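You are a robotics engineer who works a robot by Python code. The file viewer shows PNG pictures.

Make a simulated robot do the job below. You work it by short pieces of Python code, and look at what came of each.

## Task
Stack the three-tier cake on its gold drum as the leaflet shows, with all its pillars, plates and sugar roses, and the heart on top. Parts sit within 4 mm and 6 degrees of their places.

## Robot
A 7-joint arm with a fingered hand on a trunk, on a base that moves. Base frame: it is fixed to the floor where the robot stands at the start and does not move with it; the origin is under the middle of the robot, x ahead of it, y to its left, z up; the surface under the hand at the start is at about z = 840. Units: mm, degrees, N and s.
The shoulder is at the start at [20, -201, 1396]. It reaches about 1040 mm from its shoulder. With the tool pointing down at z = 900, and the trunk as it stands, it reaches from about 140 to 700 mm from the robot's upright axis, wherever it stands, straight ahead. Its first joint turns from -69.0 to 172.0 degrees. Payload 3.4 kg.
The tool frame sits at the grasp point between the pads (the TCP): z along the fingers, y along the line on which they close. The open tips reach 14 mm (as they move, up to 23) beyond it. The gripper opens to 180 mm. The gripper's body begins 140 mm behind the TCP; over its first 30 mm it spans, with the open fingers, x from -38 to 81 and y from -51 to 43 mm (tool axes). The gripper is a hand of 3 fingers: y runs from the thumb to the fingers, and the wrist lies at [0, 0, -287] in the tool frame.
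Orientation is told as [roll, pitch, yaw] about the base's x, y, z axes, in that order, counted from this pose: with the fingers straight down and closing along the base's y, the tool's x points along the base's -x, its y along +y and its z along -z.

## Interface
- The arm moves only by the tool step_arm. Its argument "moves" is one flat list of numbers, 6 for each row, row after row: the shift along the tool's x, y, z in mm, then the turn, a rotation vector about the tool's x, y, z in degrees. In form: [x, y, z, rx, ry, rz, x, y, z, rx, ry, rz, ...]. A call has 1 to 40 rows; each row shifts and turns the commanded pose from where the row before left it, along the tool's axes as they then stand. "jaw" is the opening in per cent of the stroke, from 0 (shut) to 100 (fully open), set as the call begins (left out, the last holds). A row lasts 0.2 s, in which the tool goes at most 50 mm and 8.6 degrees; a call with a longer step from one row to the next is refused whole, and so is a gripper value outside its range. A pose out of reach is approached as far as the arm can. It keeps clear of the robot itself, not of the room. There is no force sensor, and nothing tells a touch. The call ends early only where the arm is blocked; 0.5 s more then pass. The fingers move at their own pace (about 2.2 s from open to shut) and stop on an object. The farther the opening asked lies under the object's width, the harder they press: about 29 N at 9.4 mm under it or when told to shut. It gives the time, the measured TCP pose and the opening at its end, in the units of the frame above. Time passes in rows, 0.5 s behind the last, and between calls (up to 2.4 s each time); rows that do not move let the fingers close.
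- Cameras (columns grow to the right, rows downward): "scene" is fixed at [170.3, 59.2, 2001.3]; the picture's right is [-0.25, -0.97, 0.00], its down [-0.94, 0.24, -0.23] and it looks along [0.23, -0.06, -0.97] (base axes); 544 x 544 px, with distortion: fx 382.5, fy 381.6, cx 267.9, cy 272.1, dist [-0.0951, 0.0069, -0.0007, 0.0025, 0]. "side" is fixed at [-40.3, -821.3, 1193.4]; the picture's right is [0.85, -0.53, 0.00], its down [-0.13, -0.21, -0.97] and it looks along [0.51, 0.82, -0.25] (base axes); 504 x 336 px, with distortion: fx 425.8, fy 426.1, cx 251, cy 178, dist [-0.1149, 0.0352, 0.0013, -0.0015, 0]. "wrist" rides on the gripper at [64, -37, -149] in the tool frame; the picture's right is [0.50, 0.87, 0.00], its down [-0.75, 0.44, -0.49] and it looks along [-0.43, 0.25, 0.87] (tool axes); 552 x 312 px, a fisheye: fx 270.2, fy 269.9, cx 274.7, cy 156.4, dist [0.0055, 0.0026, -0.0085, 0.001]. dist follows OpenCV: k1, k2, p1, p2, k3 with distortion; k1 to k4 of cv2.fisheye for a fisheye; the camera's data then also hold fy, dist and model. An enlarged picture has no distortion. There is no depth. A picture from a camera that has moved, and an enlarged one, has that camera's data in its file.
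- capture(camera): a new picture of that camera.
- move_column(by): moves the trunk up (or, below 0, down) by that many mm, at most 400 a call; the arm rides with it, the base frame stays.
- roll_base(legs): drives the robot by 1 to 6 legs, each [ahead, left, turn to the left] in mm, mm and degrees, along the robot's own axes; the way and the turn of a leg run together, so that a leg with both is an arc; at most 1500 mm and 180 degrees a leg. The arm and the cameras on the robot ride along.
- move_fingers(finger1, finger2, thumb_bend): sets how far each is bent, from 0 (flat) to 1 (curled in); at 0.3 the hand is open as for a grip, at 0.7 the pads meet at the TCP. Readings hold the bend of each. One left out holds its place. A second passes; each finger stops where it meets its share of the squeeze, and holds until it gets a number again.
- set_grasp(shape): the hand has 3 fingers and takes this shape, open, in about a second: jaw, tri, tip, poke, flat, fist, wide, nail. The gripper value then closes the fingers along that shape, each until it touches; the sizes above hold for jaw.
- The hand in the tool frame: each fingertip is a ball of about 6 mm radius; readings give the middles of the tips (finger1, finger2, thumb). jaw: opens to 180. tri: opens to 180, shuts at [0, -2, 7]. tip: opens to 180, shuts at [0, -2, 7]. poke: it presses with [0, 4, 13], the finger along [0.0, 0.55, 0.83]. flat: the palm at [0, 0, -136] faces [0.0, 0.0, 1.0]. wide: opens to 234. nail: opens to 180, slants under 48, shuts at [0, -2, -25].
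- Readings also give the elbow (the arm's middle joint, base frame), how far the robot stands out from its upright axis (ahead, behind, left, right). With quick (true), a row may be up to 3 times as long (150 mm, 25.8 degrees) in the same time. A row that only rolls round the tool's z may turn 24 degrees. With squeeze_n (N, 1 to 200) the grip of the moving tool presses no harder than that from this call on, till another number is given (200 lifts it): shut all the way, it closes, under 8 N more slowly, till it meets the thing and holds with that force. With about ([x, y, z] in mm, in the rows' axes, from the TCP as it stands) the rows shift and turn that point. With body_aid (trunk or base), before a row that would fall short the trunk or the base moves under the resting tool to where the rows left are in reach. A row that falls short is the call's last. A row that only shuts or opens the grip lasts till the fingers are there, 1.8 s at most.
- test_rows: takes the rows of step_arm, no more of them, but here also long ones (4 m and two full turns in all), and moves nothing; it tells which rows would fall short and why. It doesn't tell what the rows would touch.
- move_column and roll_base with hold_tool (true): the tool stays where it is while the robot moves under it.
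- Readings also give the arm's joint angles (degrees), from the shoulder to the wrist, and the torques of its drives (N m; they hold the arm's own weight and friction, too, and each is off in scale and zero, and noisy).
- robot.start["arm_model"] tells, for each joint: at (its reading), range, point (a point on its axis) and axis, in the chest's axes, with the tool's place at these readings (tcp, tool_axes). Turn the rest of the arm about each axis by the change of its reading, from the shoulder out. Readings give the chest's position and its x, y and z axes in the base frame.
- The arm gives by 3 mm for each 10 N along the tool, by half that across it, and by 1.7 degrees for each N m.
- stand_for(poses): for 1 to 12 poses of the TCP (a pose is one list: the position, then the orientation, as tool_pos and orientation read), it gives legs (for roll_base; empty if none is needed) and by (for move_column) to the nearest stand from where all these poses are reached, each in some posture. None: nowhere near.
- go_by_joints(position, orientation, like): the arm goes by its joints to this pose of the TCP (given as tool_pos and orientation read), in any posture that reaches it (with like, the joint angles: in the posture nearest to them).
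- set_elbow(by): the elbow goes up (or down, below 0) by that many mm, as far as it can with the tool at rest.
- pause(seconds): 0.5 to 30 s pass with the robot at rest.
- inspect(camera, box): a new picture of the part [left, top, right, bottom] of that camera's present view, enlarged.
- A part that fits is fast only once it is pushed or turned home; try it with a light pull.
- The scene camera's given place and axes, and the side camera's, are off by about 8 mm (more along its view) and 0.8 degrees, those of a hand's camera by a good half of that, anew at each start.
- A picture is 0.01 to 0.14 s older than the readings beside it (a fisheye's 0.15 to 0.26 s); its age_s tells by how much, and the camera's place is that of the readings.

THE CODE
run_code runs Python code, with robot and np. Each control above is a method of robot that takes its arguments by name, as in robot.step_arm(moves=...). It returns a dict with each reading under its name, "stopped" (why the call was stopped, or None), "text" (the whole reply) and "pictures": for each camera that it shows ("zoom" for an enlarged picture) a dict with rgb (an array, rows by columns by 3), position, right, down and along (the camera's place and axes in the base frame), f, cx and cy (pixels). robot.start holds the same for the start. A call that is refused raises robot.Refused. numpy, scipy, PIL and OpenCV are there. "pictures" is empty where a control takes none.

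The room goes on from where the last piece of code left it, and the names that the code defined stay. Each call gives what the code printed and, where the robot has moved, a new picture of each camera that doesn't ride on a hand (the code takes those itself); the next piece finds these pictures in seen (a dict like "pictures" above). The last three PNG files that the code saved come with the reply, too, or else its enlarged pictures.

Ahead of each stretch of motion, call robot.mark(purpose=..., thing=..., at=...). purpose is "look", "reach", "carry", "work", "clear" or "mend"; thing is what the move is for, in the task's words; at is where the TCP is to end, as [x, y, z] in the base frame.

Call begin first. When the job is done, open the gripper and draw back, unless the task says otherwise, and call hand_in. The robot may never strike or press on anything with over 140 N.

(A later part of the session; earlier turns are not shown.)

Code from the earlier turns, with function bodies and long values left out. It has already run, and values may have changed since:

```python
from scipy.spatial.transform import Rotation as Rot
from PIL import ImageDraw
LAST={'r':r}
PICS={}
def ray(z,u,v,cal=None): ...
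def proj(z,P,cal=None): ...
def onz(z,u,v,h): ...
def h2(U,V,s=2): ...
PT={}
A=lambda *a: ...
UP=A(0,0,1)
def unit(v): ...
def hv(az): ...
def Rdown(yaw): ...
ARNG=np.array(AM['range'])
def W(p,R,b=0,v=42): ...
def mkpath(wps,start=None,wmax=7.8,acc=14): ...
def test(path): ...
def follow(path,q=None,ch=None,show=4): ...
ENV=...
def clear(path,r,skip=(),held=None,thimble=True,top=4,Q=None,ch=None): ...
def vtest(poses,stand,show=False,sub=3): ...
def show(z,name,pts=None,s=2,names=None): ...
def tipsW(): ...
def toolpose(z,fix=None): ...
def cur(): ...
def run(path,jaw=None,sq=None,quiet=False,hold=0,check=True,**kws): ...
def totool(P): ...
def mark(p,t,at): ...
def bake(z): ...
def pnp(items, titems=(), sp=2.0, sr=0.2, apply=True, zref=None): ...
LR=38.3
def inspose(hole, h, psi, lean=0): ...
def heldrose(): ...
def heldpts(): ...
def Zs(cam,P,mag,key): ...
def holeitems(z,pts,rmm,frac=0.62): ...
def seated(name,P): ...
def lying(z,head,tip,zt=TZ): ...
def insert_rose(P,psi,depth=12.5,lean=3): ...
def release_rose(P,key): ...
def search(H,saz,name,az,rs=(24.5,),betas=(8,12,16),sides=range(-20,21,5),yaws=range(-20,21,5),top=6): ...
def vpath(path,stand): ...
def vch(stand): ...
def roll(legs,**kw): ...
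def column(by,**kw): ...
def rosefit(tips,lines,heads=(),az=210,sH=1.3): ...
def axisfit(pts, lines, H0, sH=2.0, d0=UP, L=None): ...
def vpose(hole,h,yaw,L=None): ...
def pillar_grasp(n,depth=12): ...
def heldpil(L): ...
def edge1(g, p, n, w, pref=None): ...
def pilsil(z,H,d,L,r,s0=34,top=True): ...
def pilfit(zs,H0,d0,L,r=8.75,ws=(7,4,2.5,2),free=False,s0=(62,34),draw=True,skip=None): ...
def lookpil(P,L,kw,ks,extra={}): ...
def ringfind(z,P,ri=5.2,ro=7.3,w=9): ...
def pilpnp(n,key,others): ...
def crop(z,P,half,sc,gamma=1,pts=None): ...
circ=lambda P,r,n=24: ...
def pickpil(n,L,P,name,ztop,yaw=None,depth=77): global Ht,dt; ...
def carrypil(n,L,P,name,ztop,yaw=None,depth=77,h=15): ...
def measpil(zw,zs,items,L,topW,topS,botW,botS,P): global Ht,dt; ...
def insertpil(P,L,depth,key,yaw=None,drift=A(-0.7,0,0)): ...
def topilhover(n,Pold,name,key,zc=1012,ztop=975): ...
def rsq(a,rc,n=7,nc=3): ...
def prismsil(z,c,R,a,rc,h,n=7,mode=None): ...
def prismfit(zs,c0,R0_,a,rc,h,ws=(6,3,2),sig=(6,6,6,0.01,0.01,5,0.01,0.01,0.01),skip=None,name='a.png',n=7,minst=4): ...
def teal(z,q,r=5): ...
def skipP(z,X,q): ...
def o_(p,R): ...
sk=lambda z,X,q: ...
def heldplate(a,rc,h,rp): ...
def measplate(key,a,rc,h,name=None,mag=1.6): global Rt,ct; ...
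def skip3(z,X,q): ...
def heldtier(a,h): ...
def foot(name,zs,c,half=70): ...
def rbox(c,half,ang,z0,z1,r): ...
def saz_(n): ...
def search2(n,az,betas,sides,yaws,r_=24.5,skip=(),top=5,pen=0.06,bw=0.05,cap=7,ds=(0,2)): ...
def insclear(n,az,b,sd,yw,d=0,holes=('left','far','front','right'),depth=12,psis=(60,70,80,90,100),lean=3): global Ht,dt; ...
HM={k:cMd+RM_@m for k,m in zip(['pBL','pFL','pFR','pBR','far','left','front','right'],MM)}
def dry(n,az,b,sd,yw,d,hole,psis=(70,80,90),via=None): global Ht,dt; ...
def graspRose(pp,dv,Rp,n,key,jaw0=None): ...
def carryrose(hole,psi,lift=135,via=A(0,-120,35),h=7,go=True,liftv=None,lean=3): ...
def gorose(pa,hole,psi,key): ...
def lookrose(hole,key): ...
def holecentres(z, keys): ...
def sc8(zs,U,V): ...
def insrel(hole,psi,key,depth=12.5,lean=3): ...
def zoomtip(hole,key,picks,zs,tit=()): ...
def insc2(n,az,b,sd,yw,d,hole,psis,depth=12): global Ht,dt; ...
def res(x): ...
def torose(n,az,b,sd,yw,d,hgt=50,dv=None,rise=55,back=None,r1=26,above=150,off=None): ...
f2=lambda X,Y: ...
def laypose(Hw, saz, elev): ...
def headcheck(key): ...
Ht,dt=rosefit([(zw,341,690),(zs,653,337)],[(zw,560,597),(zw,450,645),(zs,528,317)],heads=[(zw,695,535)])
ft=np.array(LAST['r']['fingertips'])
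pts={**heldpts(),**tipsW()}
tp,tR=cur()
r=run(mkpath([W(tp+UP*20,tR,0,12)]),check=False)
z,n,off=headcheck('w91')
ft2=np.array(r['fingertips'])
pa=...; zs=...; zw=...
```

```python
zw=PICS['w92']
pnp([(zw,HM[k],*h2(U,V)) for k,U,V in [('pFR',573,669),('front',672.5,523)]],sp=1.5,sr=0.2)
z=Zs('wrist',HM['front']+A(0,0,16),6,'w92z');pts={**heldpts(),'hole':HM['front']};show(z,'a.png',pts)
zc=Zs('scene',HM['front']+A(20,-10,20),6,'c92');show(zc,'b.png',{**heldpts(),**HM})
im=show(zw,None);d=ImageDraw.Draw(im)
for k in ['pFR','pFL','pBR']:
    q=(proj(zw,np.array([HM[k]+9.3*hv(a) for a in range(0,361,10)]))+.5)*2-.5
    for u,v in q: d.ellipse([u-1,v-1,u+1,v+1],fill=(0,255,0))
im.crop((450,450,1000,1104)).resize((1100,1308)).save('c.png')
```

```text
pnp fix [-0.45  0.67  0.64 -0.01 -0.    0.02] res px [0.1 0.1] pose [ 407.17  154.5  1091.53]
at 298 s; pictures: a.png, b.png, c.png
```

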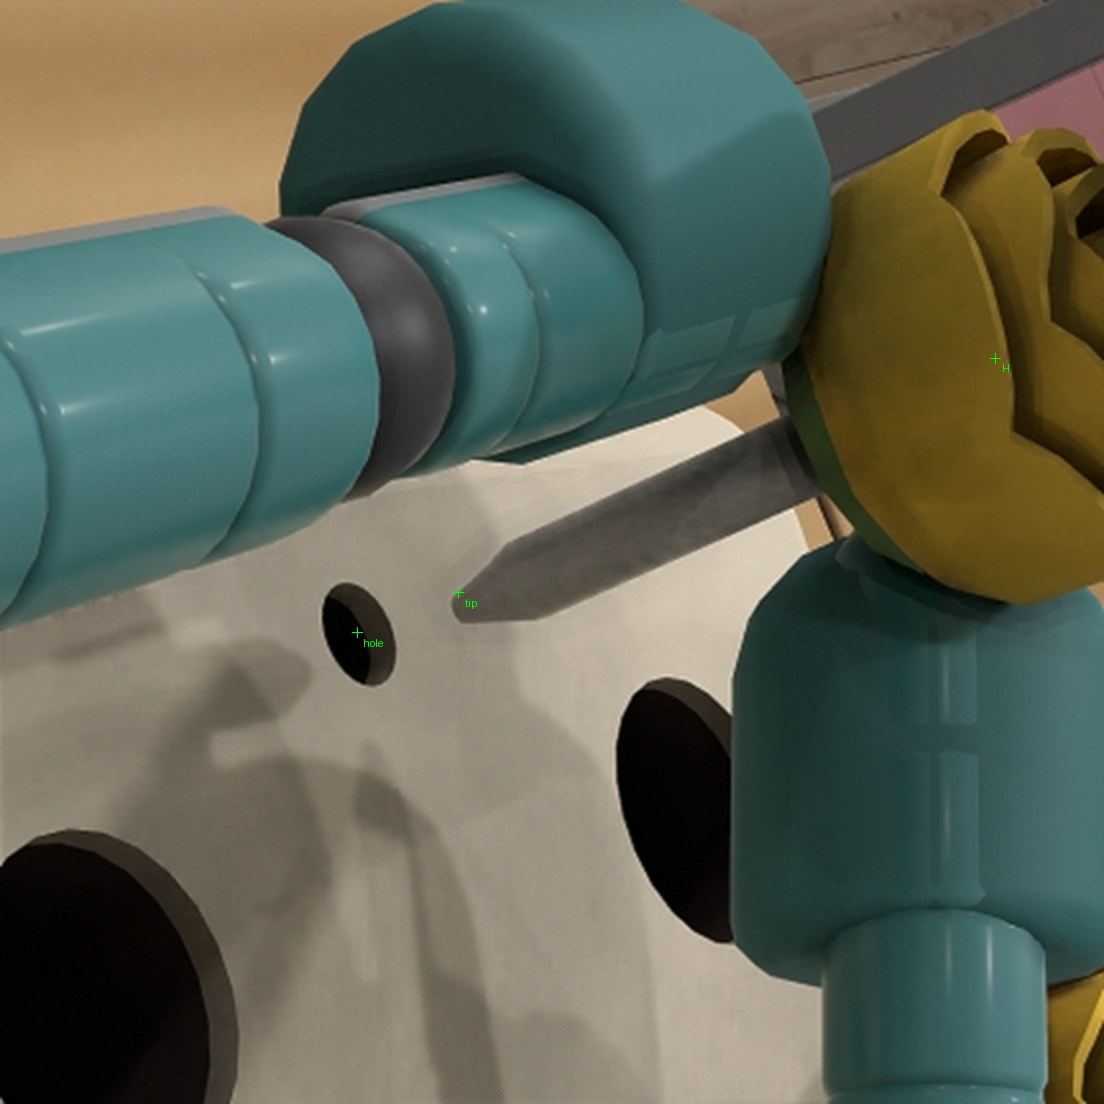

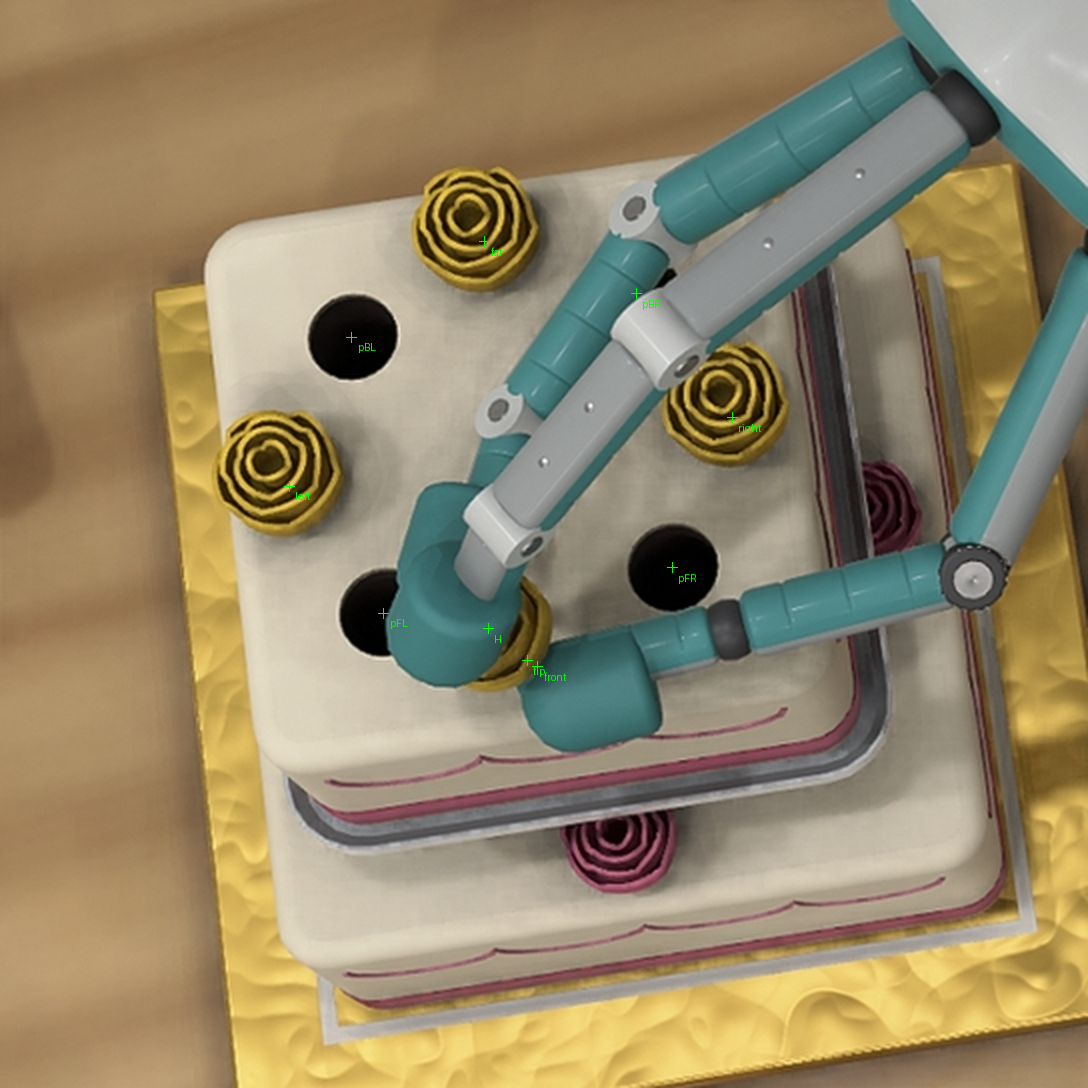

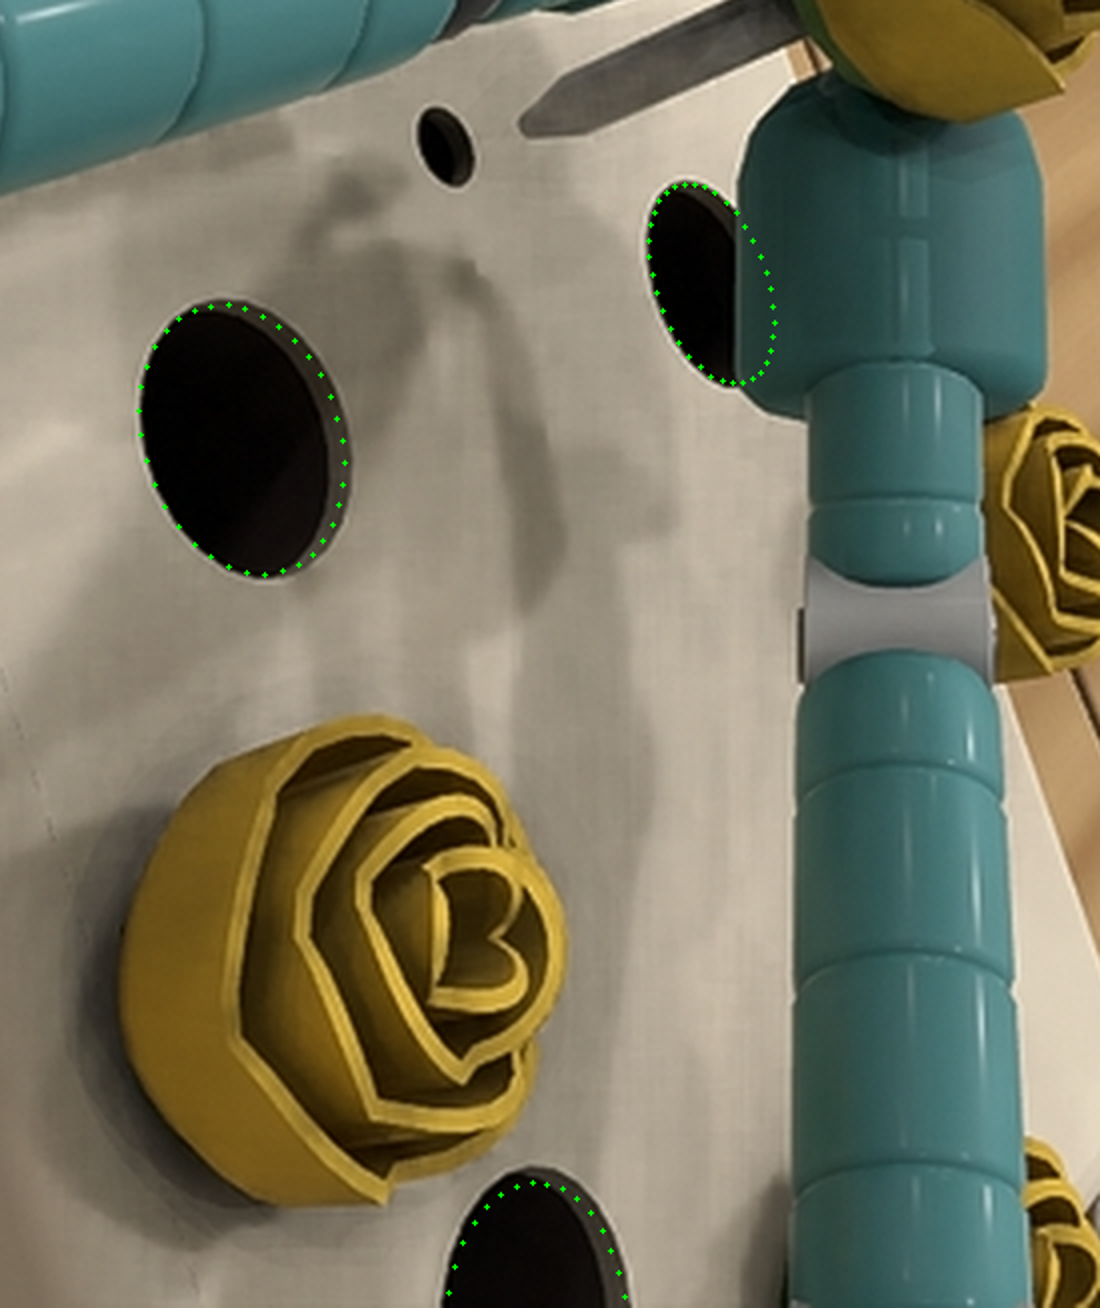

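```python
z=PICS['w92z'];tp,tR=toolpose(z)
def onray(z,U,V,Pold):
    o,d=ray(z,*h2(U,V));return o+d*((Pold-o)@d)
tipo=tp+tR@(Ht+LR*dt);baseo=tp+tR@(Ht+12*dt)
tipn=onray(z,459,609,tipo);basen=onray(z,800,458,baseo)
print(tipn-tipo,basen-baseo)
dn=unit(tR.T@(tipn-basen));print(dt,dn,np.degrees(np.arccos(dn@dt)))
dt=dn;Ht=tR.T@(tipn-tp)-LR*dt;print(Ht,heldpts(),HM['front'])
P=HM['front'];mark('work','sugar rose',inspose(P,-12.5,117,3)[0])
insert_rose(P,117,12.5,3)
zw=Zs('wrist',P+A(0,0,12),6,'w93');show(zw,'a.png',{**heldpts(),'hole':P})
```

```text
[ 0.92 -0.2  -0.31] [ 0.79 -0.65 -1.22]
[-0.86 -0.47  0.2 ] [-0.86 -0.46  0.22] 0.9592068063583721
[1.65 3.69 4.38] {'H': array([ 407.06,  160.12, 1093.5 ]), 'tip': array([ 408.04,  158.84, 1055.23])} [ 407.04  157.99 1048.1 ]
clear [(-0.2, 'mid', 'f1_1', 0), (7.4, 'yR', 'f1_1', 0)] turn 0.8025017127063957
t 299.2 stopped None pos [408.3, 152.7, 1071.5] ori [59.3, 58.5, 0.0] open 20.1 q [ 66.  58. -61. 102. 150. -80. -15.] elb [ 220. -279. 1164.]
  read-plan [ 1.95 -1.17 -0.45] rot [-0.02 -0.01 -0.15] tips [[15.8, 10.1, 7.3], [-14.8, 9.2, 7.2], [0.1, -12.9, 6.8]]
at 299 s; pictures: scene, side, a.png
```

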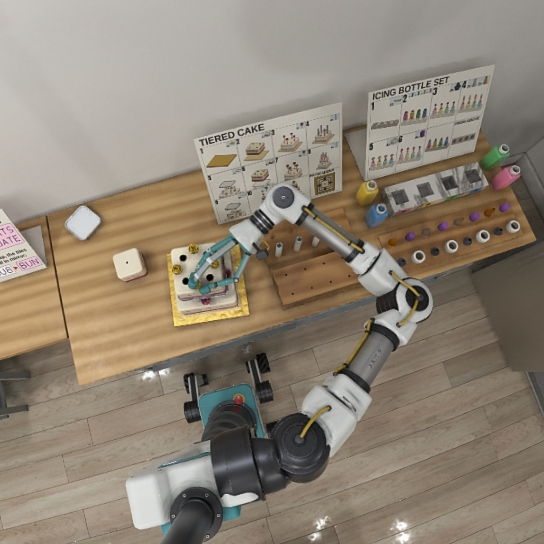

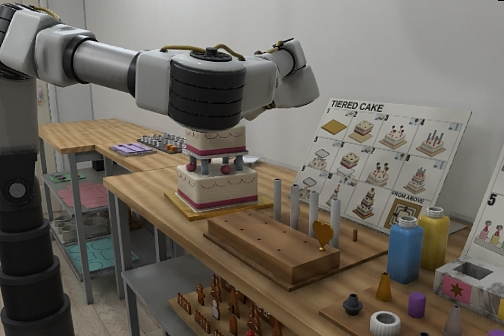

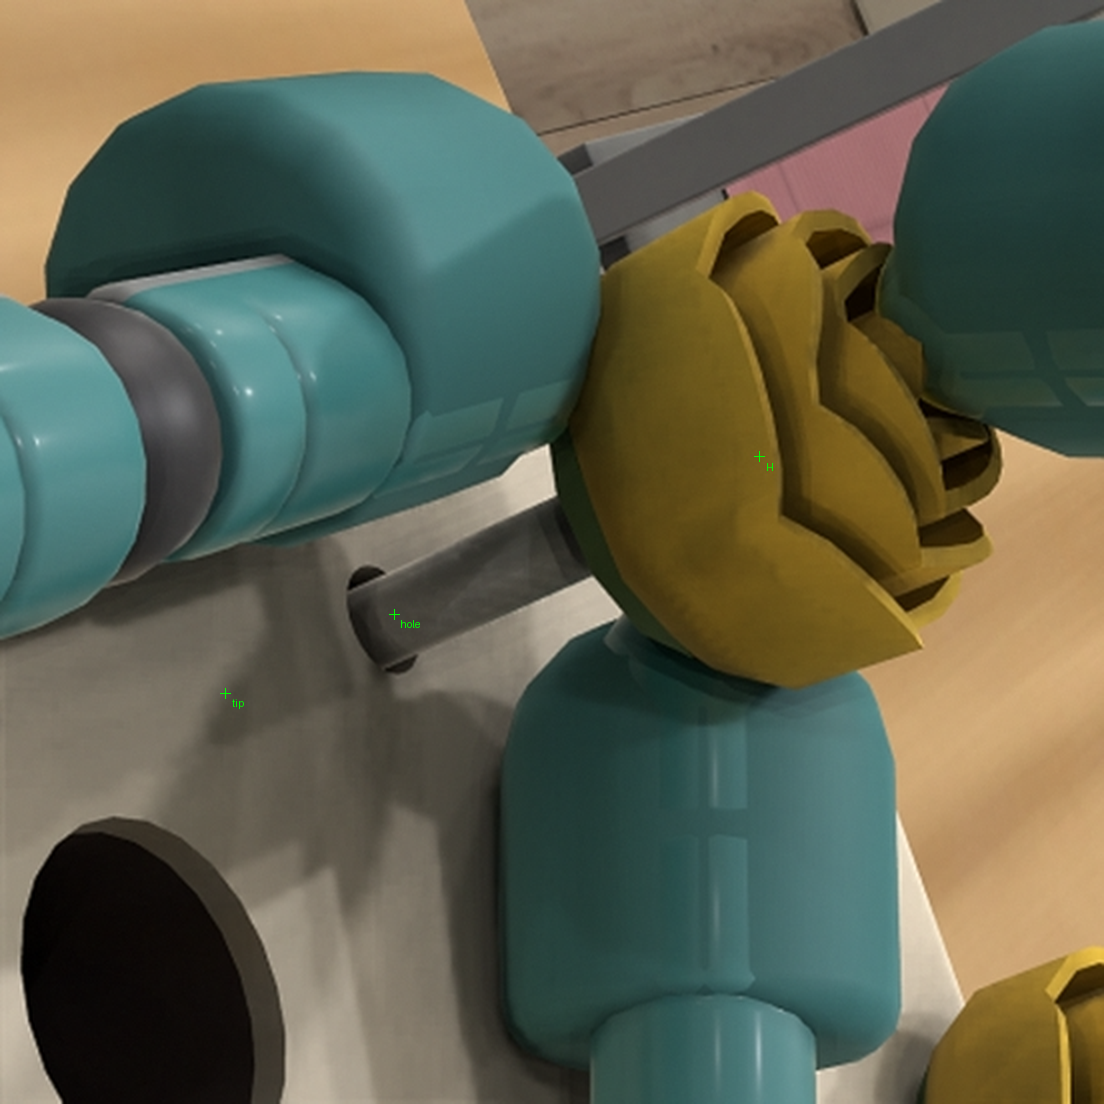

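```python
release_rose(P,'w94')
```

```text
t 300.5 stopped None pos [407.6, 153.8, 1074.2] ori [59.3, 58.4, 0.1] open 40.6 q [ 67.  58. -61. 102. 150. -80. -15.] elb [ 220. -279. 1164.]
  read-plan [0.84 0.28 0.2 ] rot [-0.   -0.11  0.05] tips [[22.9, 13.1, 7.1], [-20.7, 14.4, 7.1], [0.1, -26.3, 7.6]]
at 301 s; pictures: scene, side, a.png
```

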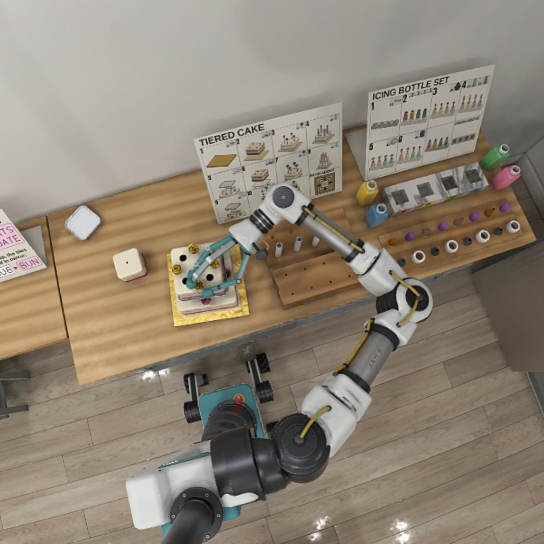

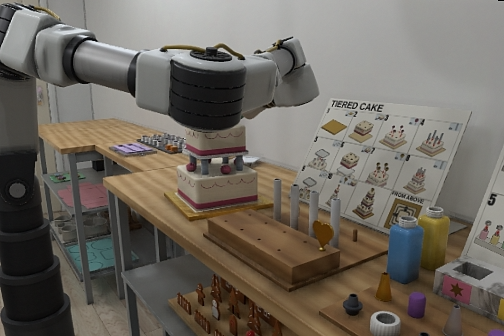

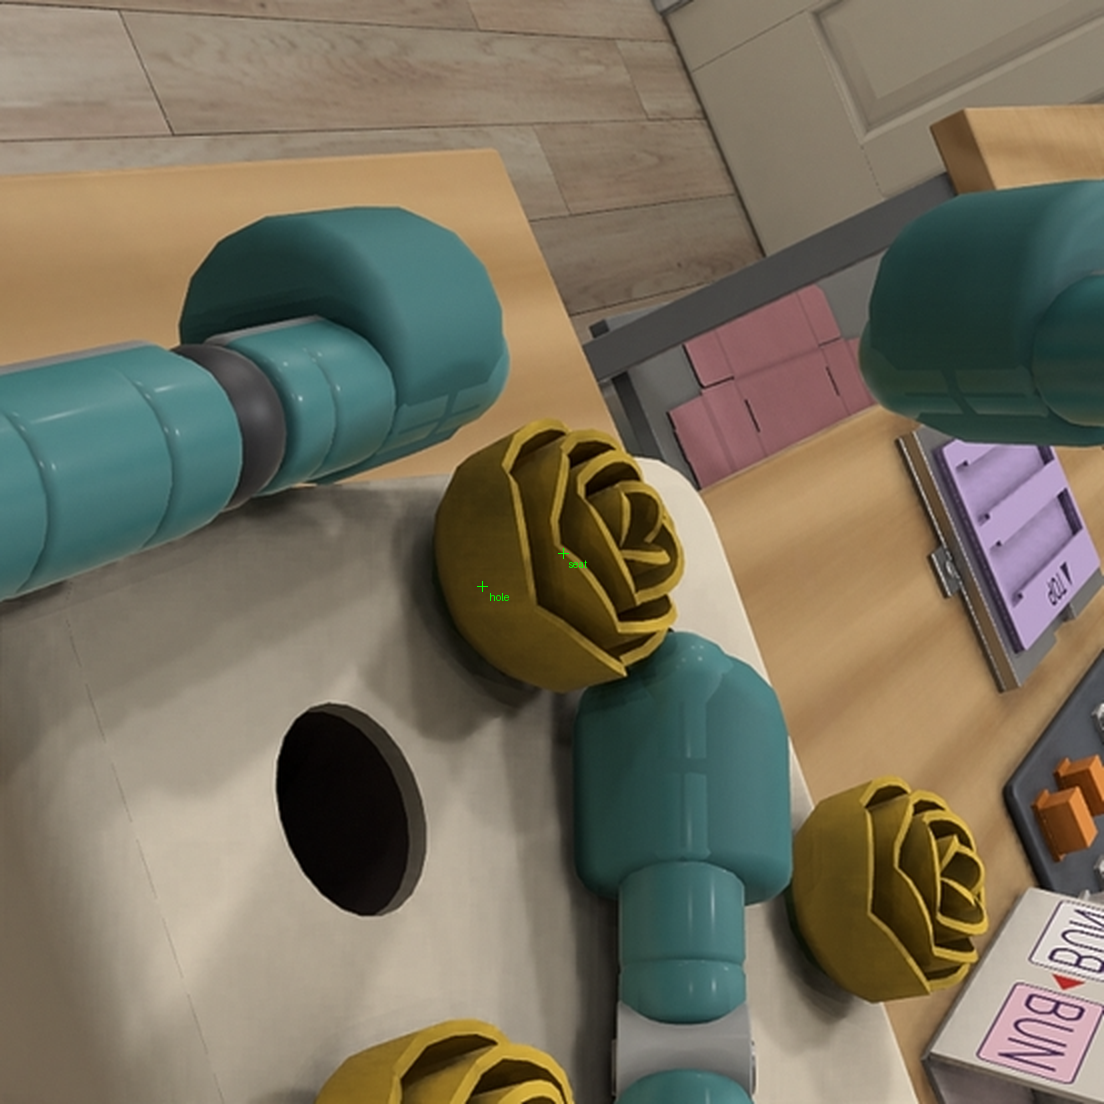

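```python
seated('yF',HM['front'])
print(ARNG, LAST['r'].keys()); print(LAST['r']['joint angles'],LAST['r']['robot x, y, heading'])
for k in ['pBL','pFL','pFR','pBR']:
    print(k)
    for yw in range(-100,21,10):
        p=HM[k]+A(0,0,33+7.3-12)
        print('  ',yw,clear([(p,Rdown(yw))],14.5,thimble=False,top=1),clear([(p,Rdown(yw))],23,thimble=False,top=1),clear([(p,Rdown(yw))],23,thimble=True,top=1))
    break
```

```text
[[ -66.  170.]
 [ -23.  147.]
 [-147.  147.]
 [   2.  144.]
 [-164.  164.]
 [-115.  115.]
 [-172.  172.]] dict_keys(['stopped', 'text', 'time_s', 'tool_pos', 'orientation', 'opening', 'shape', 'bend', 'fingertips', 'joint angles', 'joint torques', 'elbow', "joints allow a turn about the tool's z of", 'trunk travel left (down, up)', 'robot x, y, heading', 'stands out', 'chest position', 'chest axes', 'pictures'])
[66.6, 58.0, -61.0, 102.5, 150.5, -80.1, -14.9] [-25.6, 230.8, 0.0]
pBL
   -100 [(2.9, 'yB', 'f1_0', 0)] [(-3.2, 'yB', 'f1_0', 0)] [(-11.9, 'yB', 'thimble1', 0)]
   -90 [(3.1, 'yB', 'f1_0', 0)] [(-2.9, 'yB', 'f1_0', 0)] [(-11.4, 'yB', 'thimble1', 0)]
   -80 [(4.1, 'yB', 'f1_0', 0)] [(-1.2, 'yB', 'f1_0', 0)] [(-8.6, 'yB', 'thimble1', 0)]
   -70 [(5.9, 'yB', 'f1_0', 0)] [(1.5, 'yB', 'f1_0', 0)] [(-4.7, 'yB', 'thimble1', 0)]
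   -60 [(8.0, 'yB', 'f1_0', 0)] [(4.8, 'yB', 'f1_0', 0)] [(-0.2, 'yB', 'thimble1', 0)]
   -50 [(9.8, 'yL', 'f0_0', 0)] [(7.9, 'yL', 'f0_0', 0)] [(3.8, 'yL', 'thimble0', 0)]
   -40 [(7.7, 'yL', 'f0_0', 0)] [(4.3, 'yL', 'f0_0', 0)] [(-0.9, 'yL', 'thimble0', 0)]
   -30 [(5.6, 'yL', 'f0_0', 0)] [(1.0, 'yL', 'f0_0', 0)] [(-5.3, 'yL', 'thimble0', 0)]
   -20 [(3.9, 'yL', 'f0_0', 0)] [(-1.5, 'yL', 'f0_0', 0)] [(-9.2, 'yL', 'thimble0', 0)]
   -10 [(3.0, 'yL', 'f0_0', 0)] [(-3.0, 'yL', 'f0_0', 0)] [(-11.6, 'yL', 'thimble0', 0)]
   0 [(3.0, 'yL', 'f0_0', 0)] [(-3.1, 'yL', 'f0_0', 0)] [(-11.8, 'yL', 'thimble0', 0)]
   10 [(3.6, 'yB', 'f2_0', 0)] [(-2.1, 'yB', 'f2_0', 0)] [(-10.0, 'yB', 'thimble2', 0)]
   20 [(2.9, 'yB', 'f2_0', 0)] [(-3.2, 'yB', 'f2_0', 0)] [(-11.9, 'yB', 'thimble2', 0)]
at 301 s; pictures: none, as the robot has not moved
```

```python
YW={'pBL':-50,'pFL':-80,'pFR':-110,'pBR':-20}
for k in YW:
    for yw in (YW[k],YW[k]+120):
        p=HM[k]+A(0,0,33+7.3-12)
        print(k,yw,clear([(p,Rdown(yw))],14.5,thimble=False,top=1),clear([(p,Rdown(yw))],23,thimble=False,top=1))
print(LAST['r']['trunk travel left (down, up)'],LAST['r']['chest position'])
x0,y0,h0=LAST['r']['robot x, y, heading']
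for dz in (0,100,150,186):
    print('dz',dz)
    for n,k in zip(['W0','W1','W2','W3'],['pFL','pBL','pFR','pBR']):
        poses=[(PT[n]+A(0,0,40),Rdown(-62)),(PT[n]+A(0,0,-5),Rdown(-62)),(A(*PT[n][:2],1185),Rdown(-62)),(HM[k]+A(0,0,140),Rdown(YW[k])),(HM[k]+A(0,0,28),Rdown(YW[k]))]
        print('  ',n,k,vtest(poses,(x0,y0,h0,dz)))
```

```text
pBL -50 [(9.8, 'yL', 'f0_0', 0)] [(7.9, 'yL', 'f0_0', 0)]
pBL 70 [(9.8, 'yL', 'f1_0', 0)] [(7.9, 'yL', 'f1_0', 0)]
pFL -80 [(9.8, 'yF', 'f2_0', 0)] [(7.9, 'yF', 'f2_0', 0)]
pFL 40 [(9.8, 'yF', 'f0_0', 0)] [(7.9, 'yF', 'f0_0', 0)]
pFR -110 [(9.8, 'yR', 'f1_0', 0)] [(7.9, 'yR', 'f1_0', 0)]
pFR 10 [(9.8, 'yR', 'f2_0', 0)] [(7.9, 'yR', 'f2_0', 0)]
pBR -20 [(9.8, 'yB', 'f1_0', 0)] [(7.9, 'yB', 'f1_0', 0)]
pBR 100 [(9.8, 'yB', 'f2_0', 0)] [(7.9, 'yB', 'f2_0', 0)]
[-353.0, 189.0] [-8.2, 225.4, 1246.7]
dz 0
   W0 pFL ('every row is in reach', array([114.,  35., -94., 125., 110., -87.,  78.]), array([48., 57., 53., 19., 14.,  2., 94.]))
   W1 pBL ('every row is in reach', array([112.,  33., -95., 114., 108., -89.,  39.]), array([ 51.,  54.,  52.,  29.,  14.,   0., 133.]))
   W2 pFR ('every row is in reach', array([119.,  44., -99., 129., 111., -86., 102.]), array([43., 66., 48., 15., 14.,  0., 70.]))
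   W3 pBR ('every row is in reach', array([115.,  41., -99., 118., 109., -88.,   5.]), array([ 47.,  62.,  48.,  26.,  14.,   0., 157.]))
dz 100
   W0 pFL ('every row is in reach', array([ 98.,  36., -94., 128.,  94., -87.,  81.]), array([64., 59., 53., 16., 14.,  9., 91.]))
   W1 pBL ('every row is in reach', array([ 97.,  34., -93., 117.,  93., -88.,  42.]), array([ 67.,  57.,  54.,  26.,  14.,   7., 130.]))
   W2 pFR ('every row is in reach', array([ 97.,  46., -92., 132.,  93., -89., 106.]), array([66., 69., 55., 12., 14.,  6., 66.]))
   W3 pBR ('every row is in reach', array([ 95.,  43., -90., 121.,  92., -90.,   8.]), array([ 69.,  65.,  57.,  23.,  14.,   5., 157.]))
dz 150
   W0 pFL ('every row is in reach', array([ 90.,  36., -94., 128.,  86., -87.,  81.]), array([72., 59., 53., 16., 14., 13., 91.]))
   W1 pBL ('every row is in reach', array([ 89.,  34., -92., 117.,  86., -88.,  42.]), array([ 74.,  57.,  55.,  24.,  14.,  12., 130.]))
   W2 pFR ('every row is in reach', array([ 87.,  46., -91., 132.,  85., -89., 106.]), array([74., 69., 56., 12., 14., 11., 66.]))
   W3 pBR ('every row is in reach', array([ 87.,  43., -89., 121.,  85., -89.,   8.]), array([ 76.,  66.,  58.,  23.,  14.,  11., 157.]))
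dz 186
   W0 pFL ('every row is in reach', array([ 84.,  36., -94., 127.,  80., -87.,  81.]), array([78., 59., 53., 16., 14., 16., 91.]))
   W1 pBL ('every row is in reach', array([ 84.,  34., -92., 116.,  81., -87.,  42.]), array([ 79.,  57.,  55.,  23.,  14.,  15., 130.]))
   W2 pFR ('every row is in reach', array([ 81.,  46., -90., 131.,  79., -89., 105.]), array([81., 69., 57., 12., 14., 15., 66.]))
   W3 pBR ('every row is in reach', array([ 81.,  43., -89., 120.,  80., -89.,   7.]), array([ 82.,  66.,  58.,  22.,  14.,  15., 157.]))
at 301 s; pictures: scene, side
```

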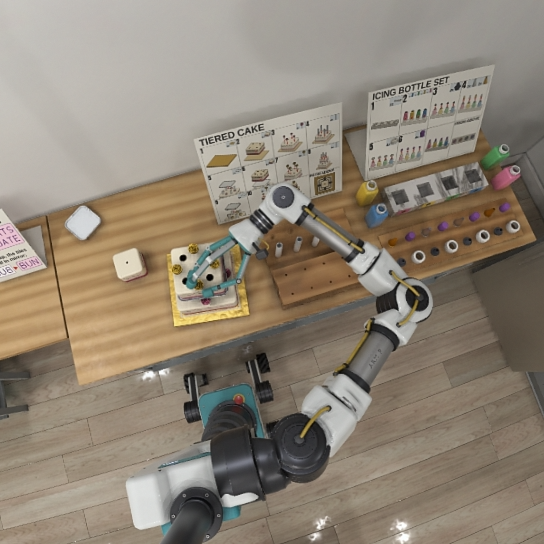

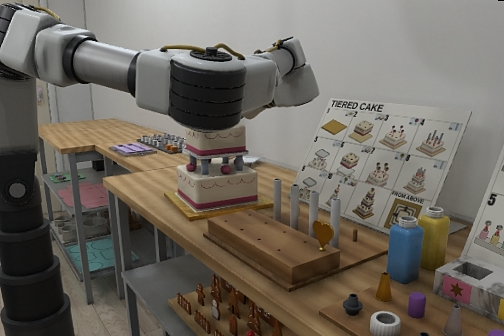

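```python
tp,tR=cur()
print(clear([(tp+UP*s,tR) for s in range(0,60,3)],26,thimble=False,top=4))
mark('clear','sugar rose',tp+UP*180)
r=column(180)
print(r['trunk travel left (down, up)'],r['elbow'])
tp,tR=cur();PYAW=-62;pp,Rp=pillar_grasp('W0');hov=pp+A(0,0,40)
Rm=tR@Rot.from_rotvec(Rot.from_matrix(tR.T@Rp).as_rotvec()*0.8).as_matrix()
pa=mkpath([W(A(hov[0]-10,hov[1]+10,1130),Rm,70,42),W(hov+A(0,0,30),Rp,14,42),W(hov,Rp,0,20)])
Q=np.array(follow(pa,show=4));print(len(pa),clear(pa,25,thimble=False,Q=Q),test(pa))
```

```text
[(-1.8, 'mid', 'f1_1', 0), (0.2, 'yF', 'f1_0', 0), (12.2, 'yR', 'f1_1', 0), (14.3, 'yB', 'f1_1', 0)]
t 303.4 stopped None pos [407.8, 151.7, 1253.4] ori [59.3, 58.5, 0.0] open 41.7 q [ 44.  47. -30. 102. 136. -92.  -1.] elb [ 208. -237. 1246.]
[-533.0, 9.0] [207.6, -237.2, 1245.7]
0 [ 408.  152. 1253.] [ 43.  47. -29. 102. 137. -93.  -2.] elb [ 206. -240. 1249.] 
4 [ 432.   73. 1210.] [ 48.  55. -33. 104. 124. -96.   2.] elb [ 189. -275. 1292.] 
8 [ 466.  -33. 1149.] [ 54.  62. -43. 110. 102. -98.   9.] elb [ 174. -297. 1330.] 
12 [ 487.  -81. 1018.] [ 51.  59. -60. 113.  71. -92.  20.] elb [ 179. -284. 1301.] 
14 [488. -81. 983.] [ 49.  58. -63. 111.  68. -89.  20.] elb [ 179. -280. 1291.] 
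15 [(25.9, 'W0', 'f0_0', 14), (43.7, 'W1', 'f1_0', 14), (93.5, 'block', 'f2_0', 14), (96.6, 'W2', 'f1_0', 14)] every row is in reach
at 303 s; pictures: scene, side
```

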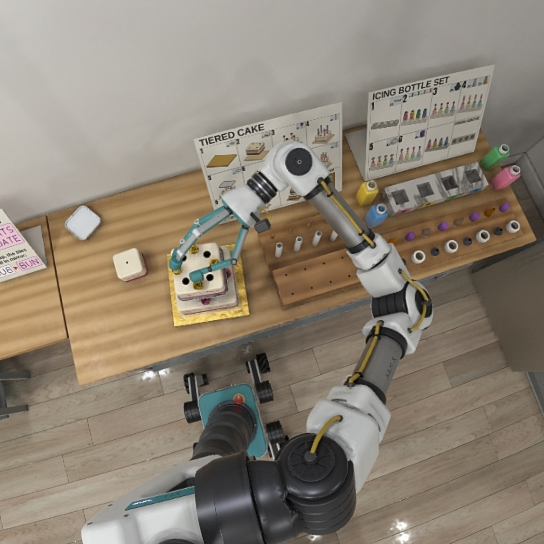

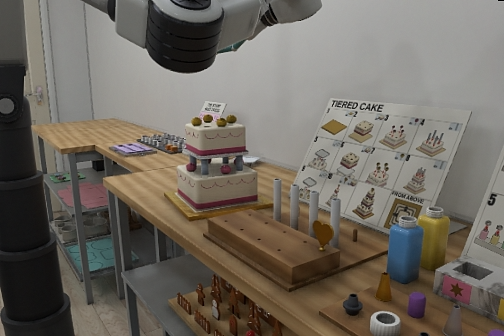

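```python
z=Zs('side',A(455,153,1050),6,'s95');show(z,'b.png',{k:HM[k]+A(0,0,10.5) for k in ['far','left','front','right']})
mark('reach','white pillar',pp)
r=run(pa,jaw=36/2.34)
z=pilpnp('W0','w96',['W1','W2','hb0','hb1','hf0','hf1'])
```

```text
t 306.7 stopped None pos [487.8, -81.8, 983.1] ori [0.1, 0.1, -61.9] open 36.6 q [ 43.  55. -54. 112.  65. -94.  19.] elb [ 176. -272. 1265.]
  read-plan [ 0.04 -0.57 -0.16] rot [ 0.14 -0.04  0.1 ] tips [[20.9, 12.3, 6.2], [-20.5, 11.8, 7.1], [-0.1, -25.5, 7.3]]
pnp fix [-0.52  0.27  3.64 -0.02  0.08  0.04] res px [0.2 0.2 0.2 0.5 0.1 0.1 0.1] pose [487.47 -81.58 986.08]
at 307 s; pictures: scene, side, b.png, a.png
```

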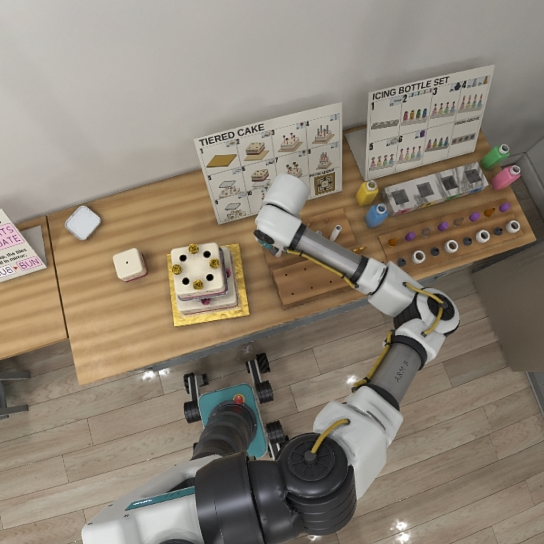

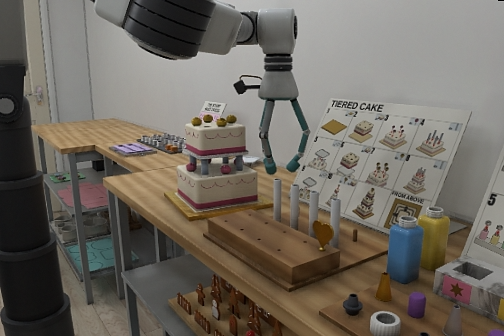

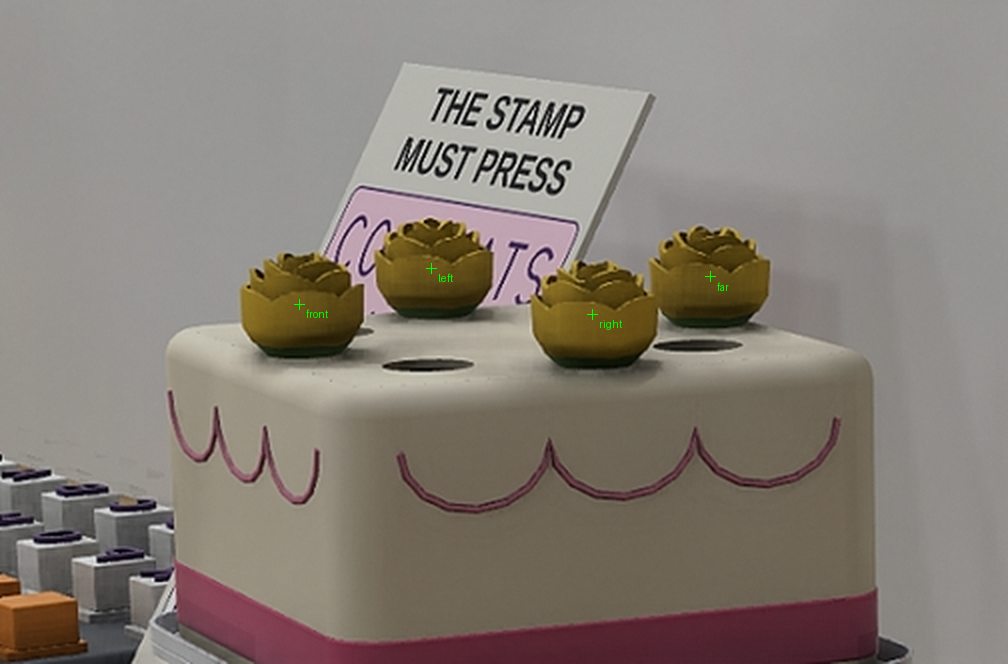

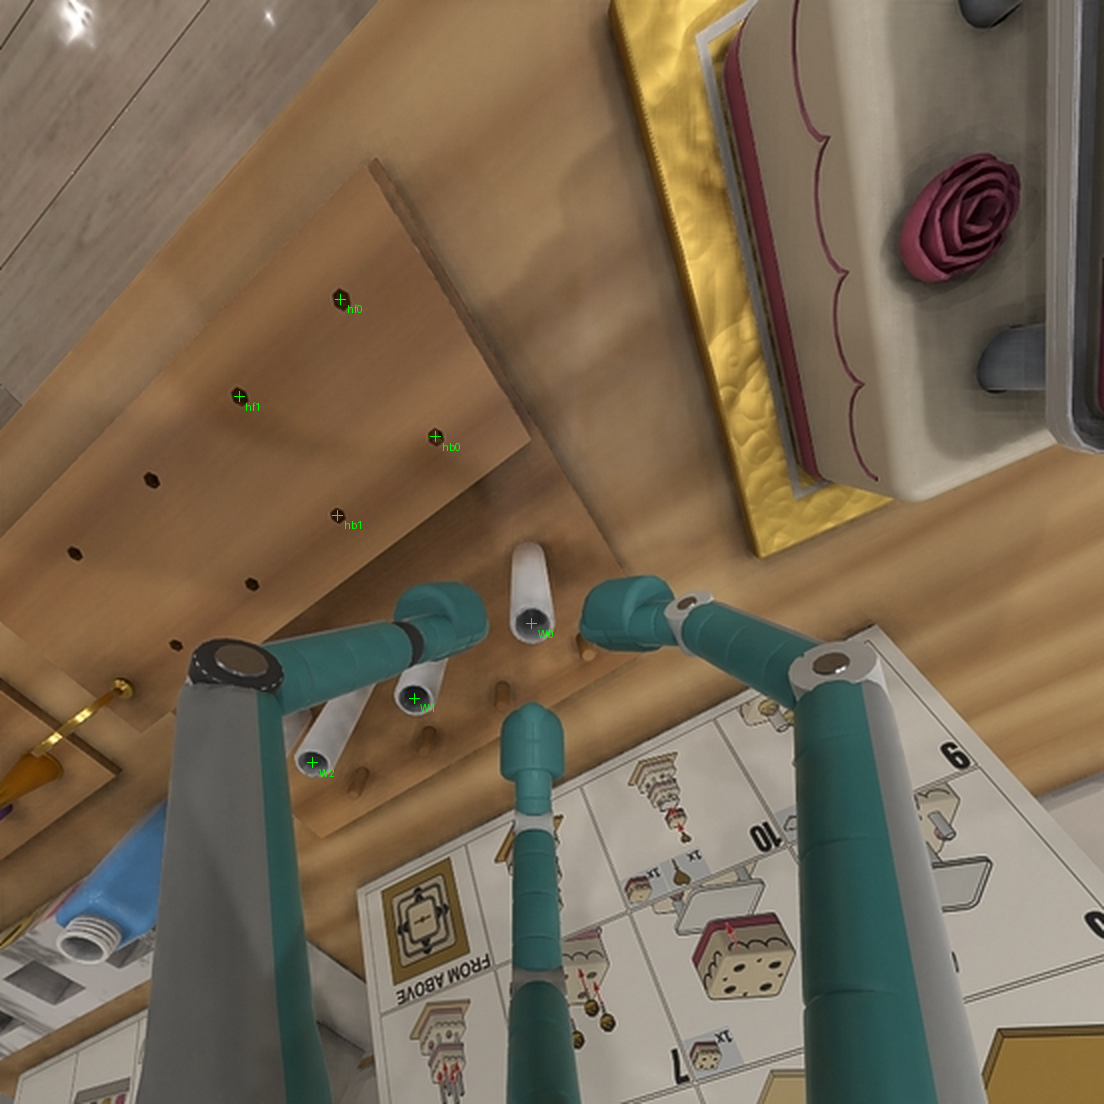

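```python
z=pilpnp('W0','w97',['W1','W2','hb0','hb1','hf0','hf1'])
LW=100.0
ok=pickpil('W0',LW,HM['pBL'],'white pillar',1180)
print(ok)
```

```text
pnp fix [ 0.01  0.09  0.15  0.01 -0.01  0.02] res px [0.1 0.1 0.1 0.4 0.  0.1 0.1] pose [487.47 -81.49 986.23]
grip: t 309.8 open 15.1 tips [[11.0, 6.5, 7.2], [-12.4, 5.7, 6.6], [0.2, -11.2, 6.0]] pos [487.2, -80.5, 939.9] None
top shift [3.77 0.66 0.  ] 8.743960522384059
[-1.68  3.5  -5.99] [ 0.01 -0.03  1.  ]
True
at 310 s; pictures: scene, side, a.png
```

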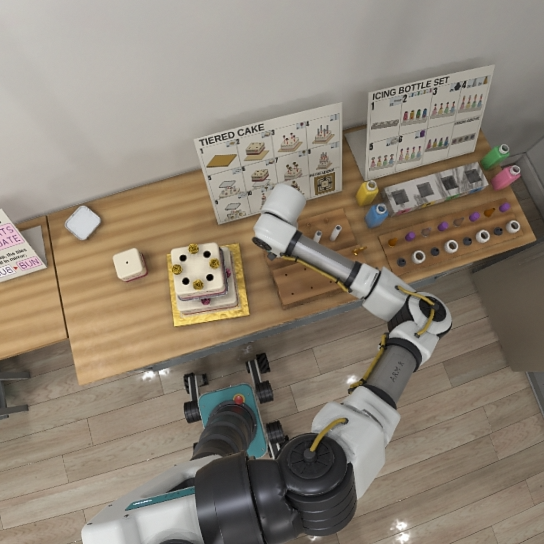

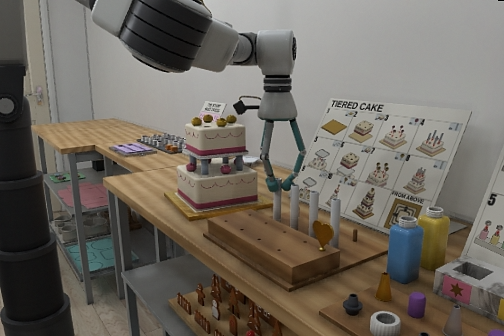

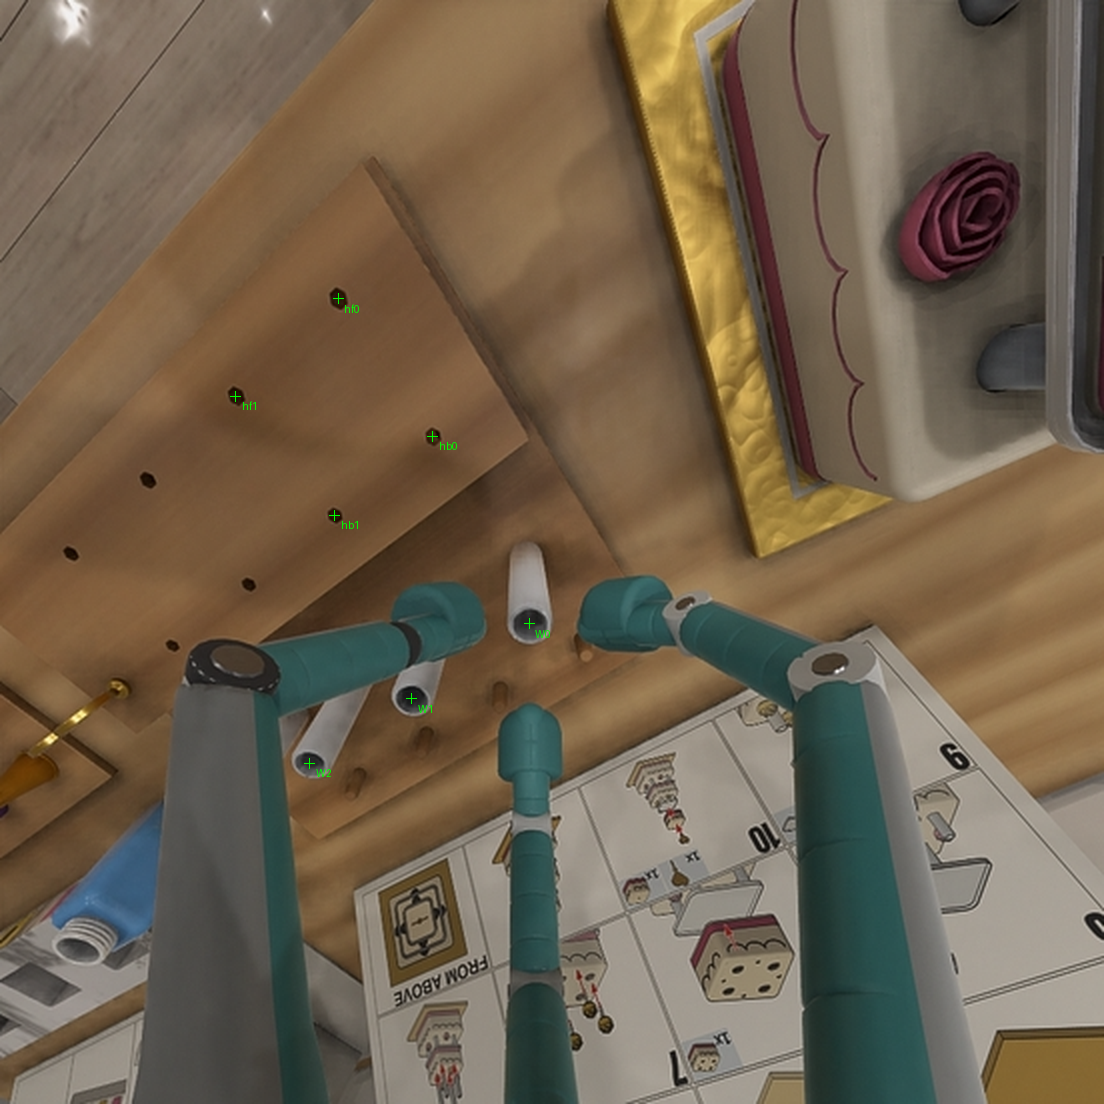

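```python
zw=Zs('wrist',PT['W0']+A(-20,-10,-30),1.5,'w98')
items=holeitems(zw,[PT[k] for k in ['hb0','hb1','hf0','hf1','hf2','hb2']],3.5)
pnp(items)
u,v,s=ringfind(zw,PT['W0']+A(2,0,0),w=20);top=onz(zw,u,v,948);print(top-PT['W0'],s,totool(top))
show(zw,'a.png',{k:PT[k] for k in ['W0','hb0','hb1','hf0','hf1','hf2','hb2']})
zs=Zs('side',PT['W0']+A(0,0,-20),6,'s98');show(zs,'b.png',{'W0':PT['W0'],'top':top,'W1':PT['W1'],'b':PT['W0']-A(0,0,60),**tipsW()})
```

```text
pnp fix [-0.73  0.72 -1.33 -0.01 -0.03 -0.07] res px [0.2 0.  0.2 0.  0.  0.2] pose [486.92 -80.02 940.65]
[2.28 1.66 0.04] 9.288885067257091 [-1.08  2.96 -7.35]
at 310 s; pictures: a.png, b.png
```

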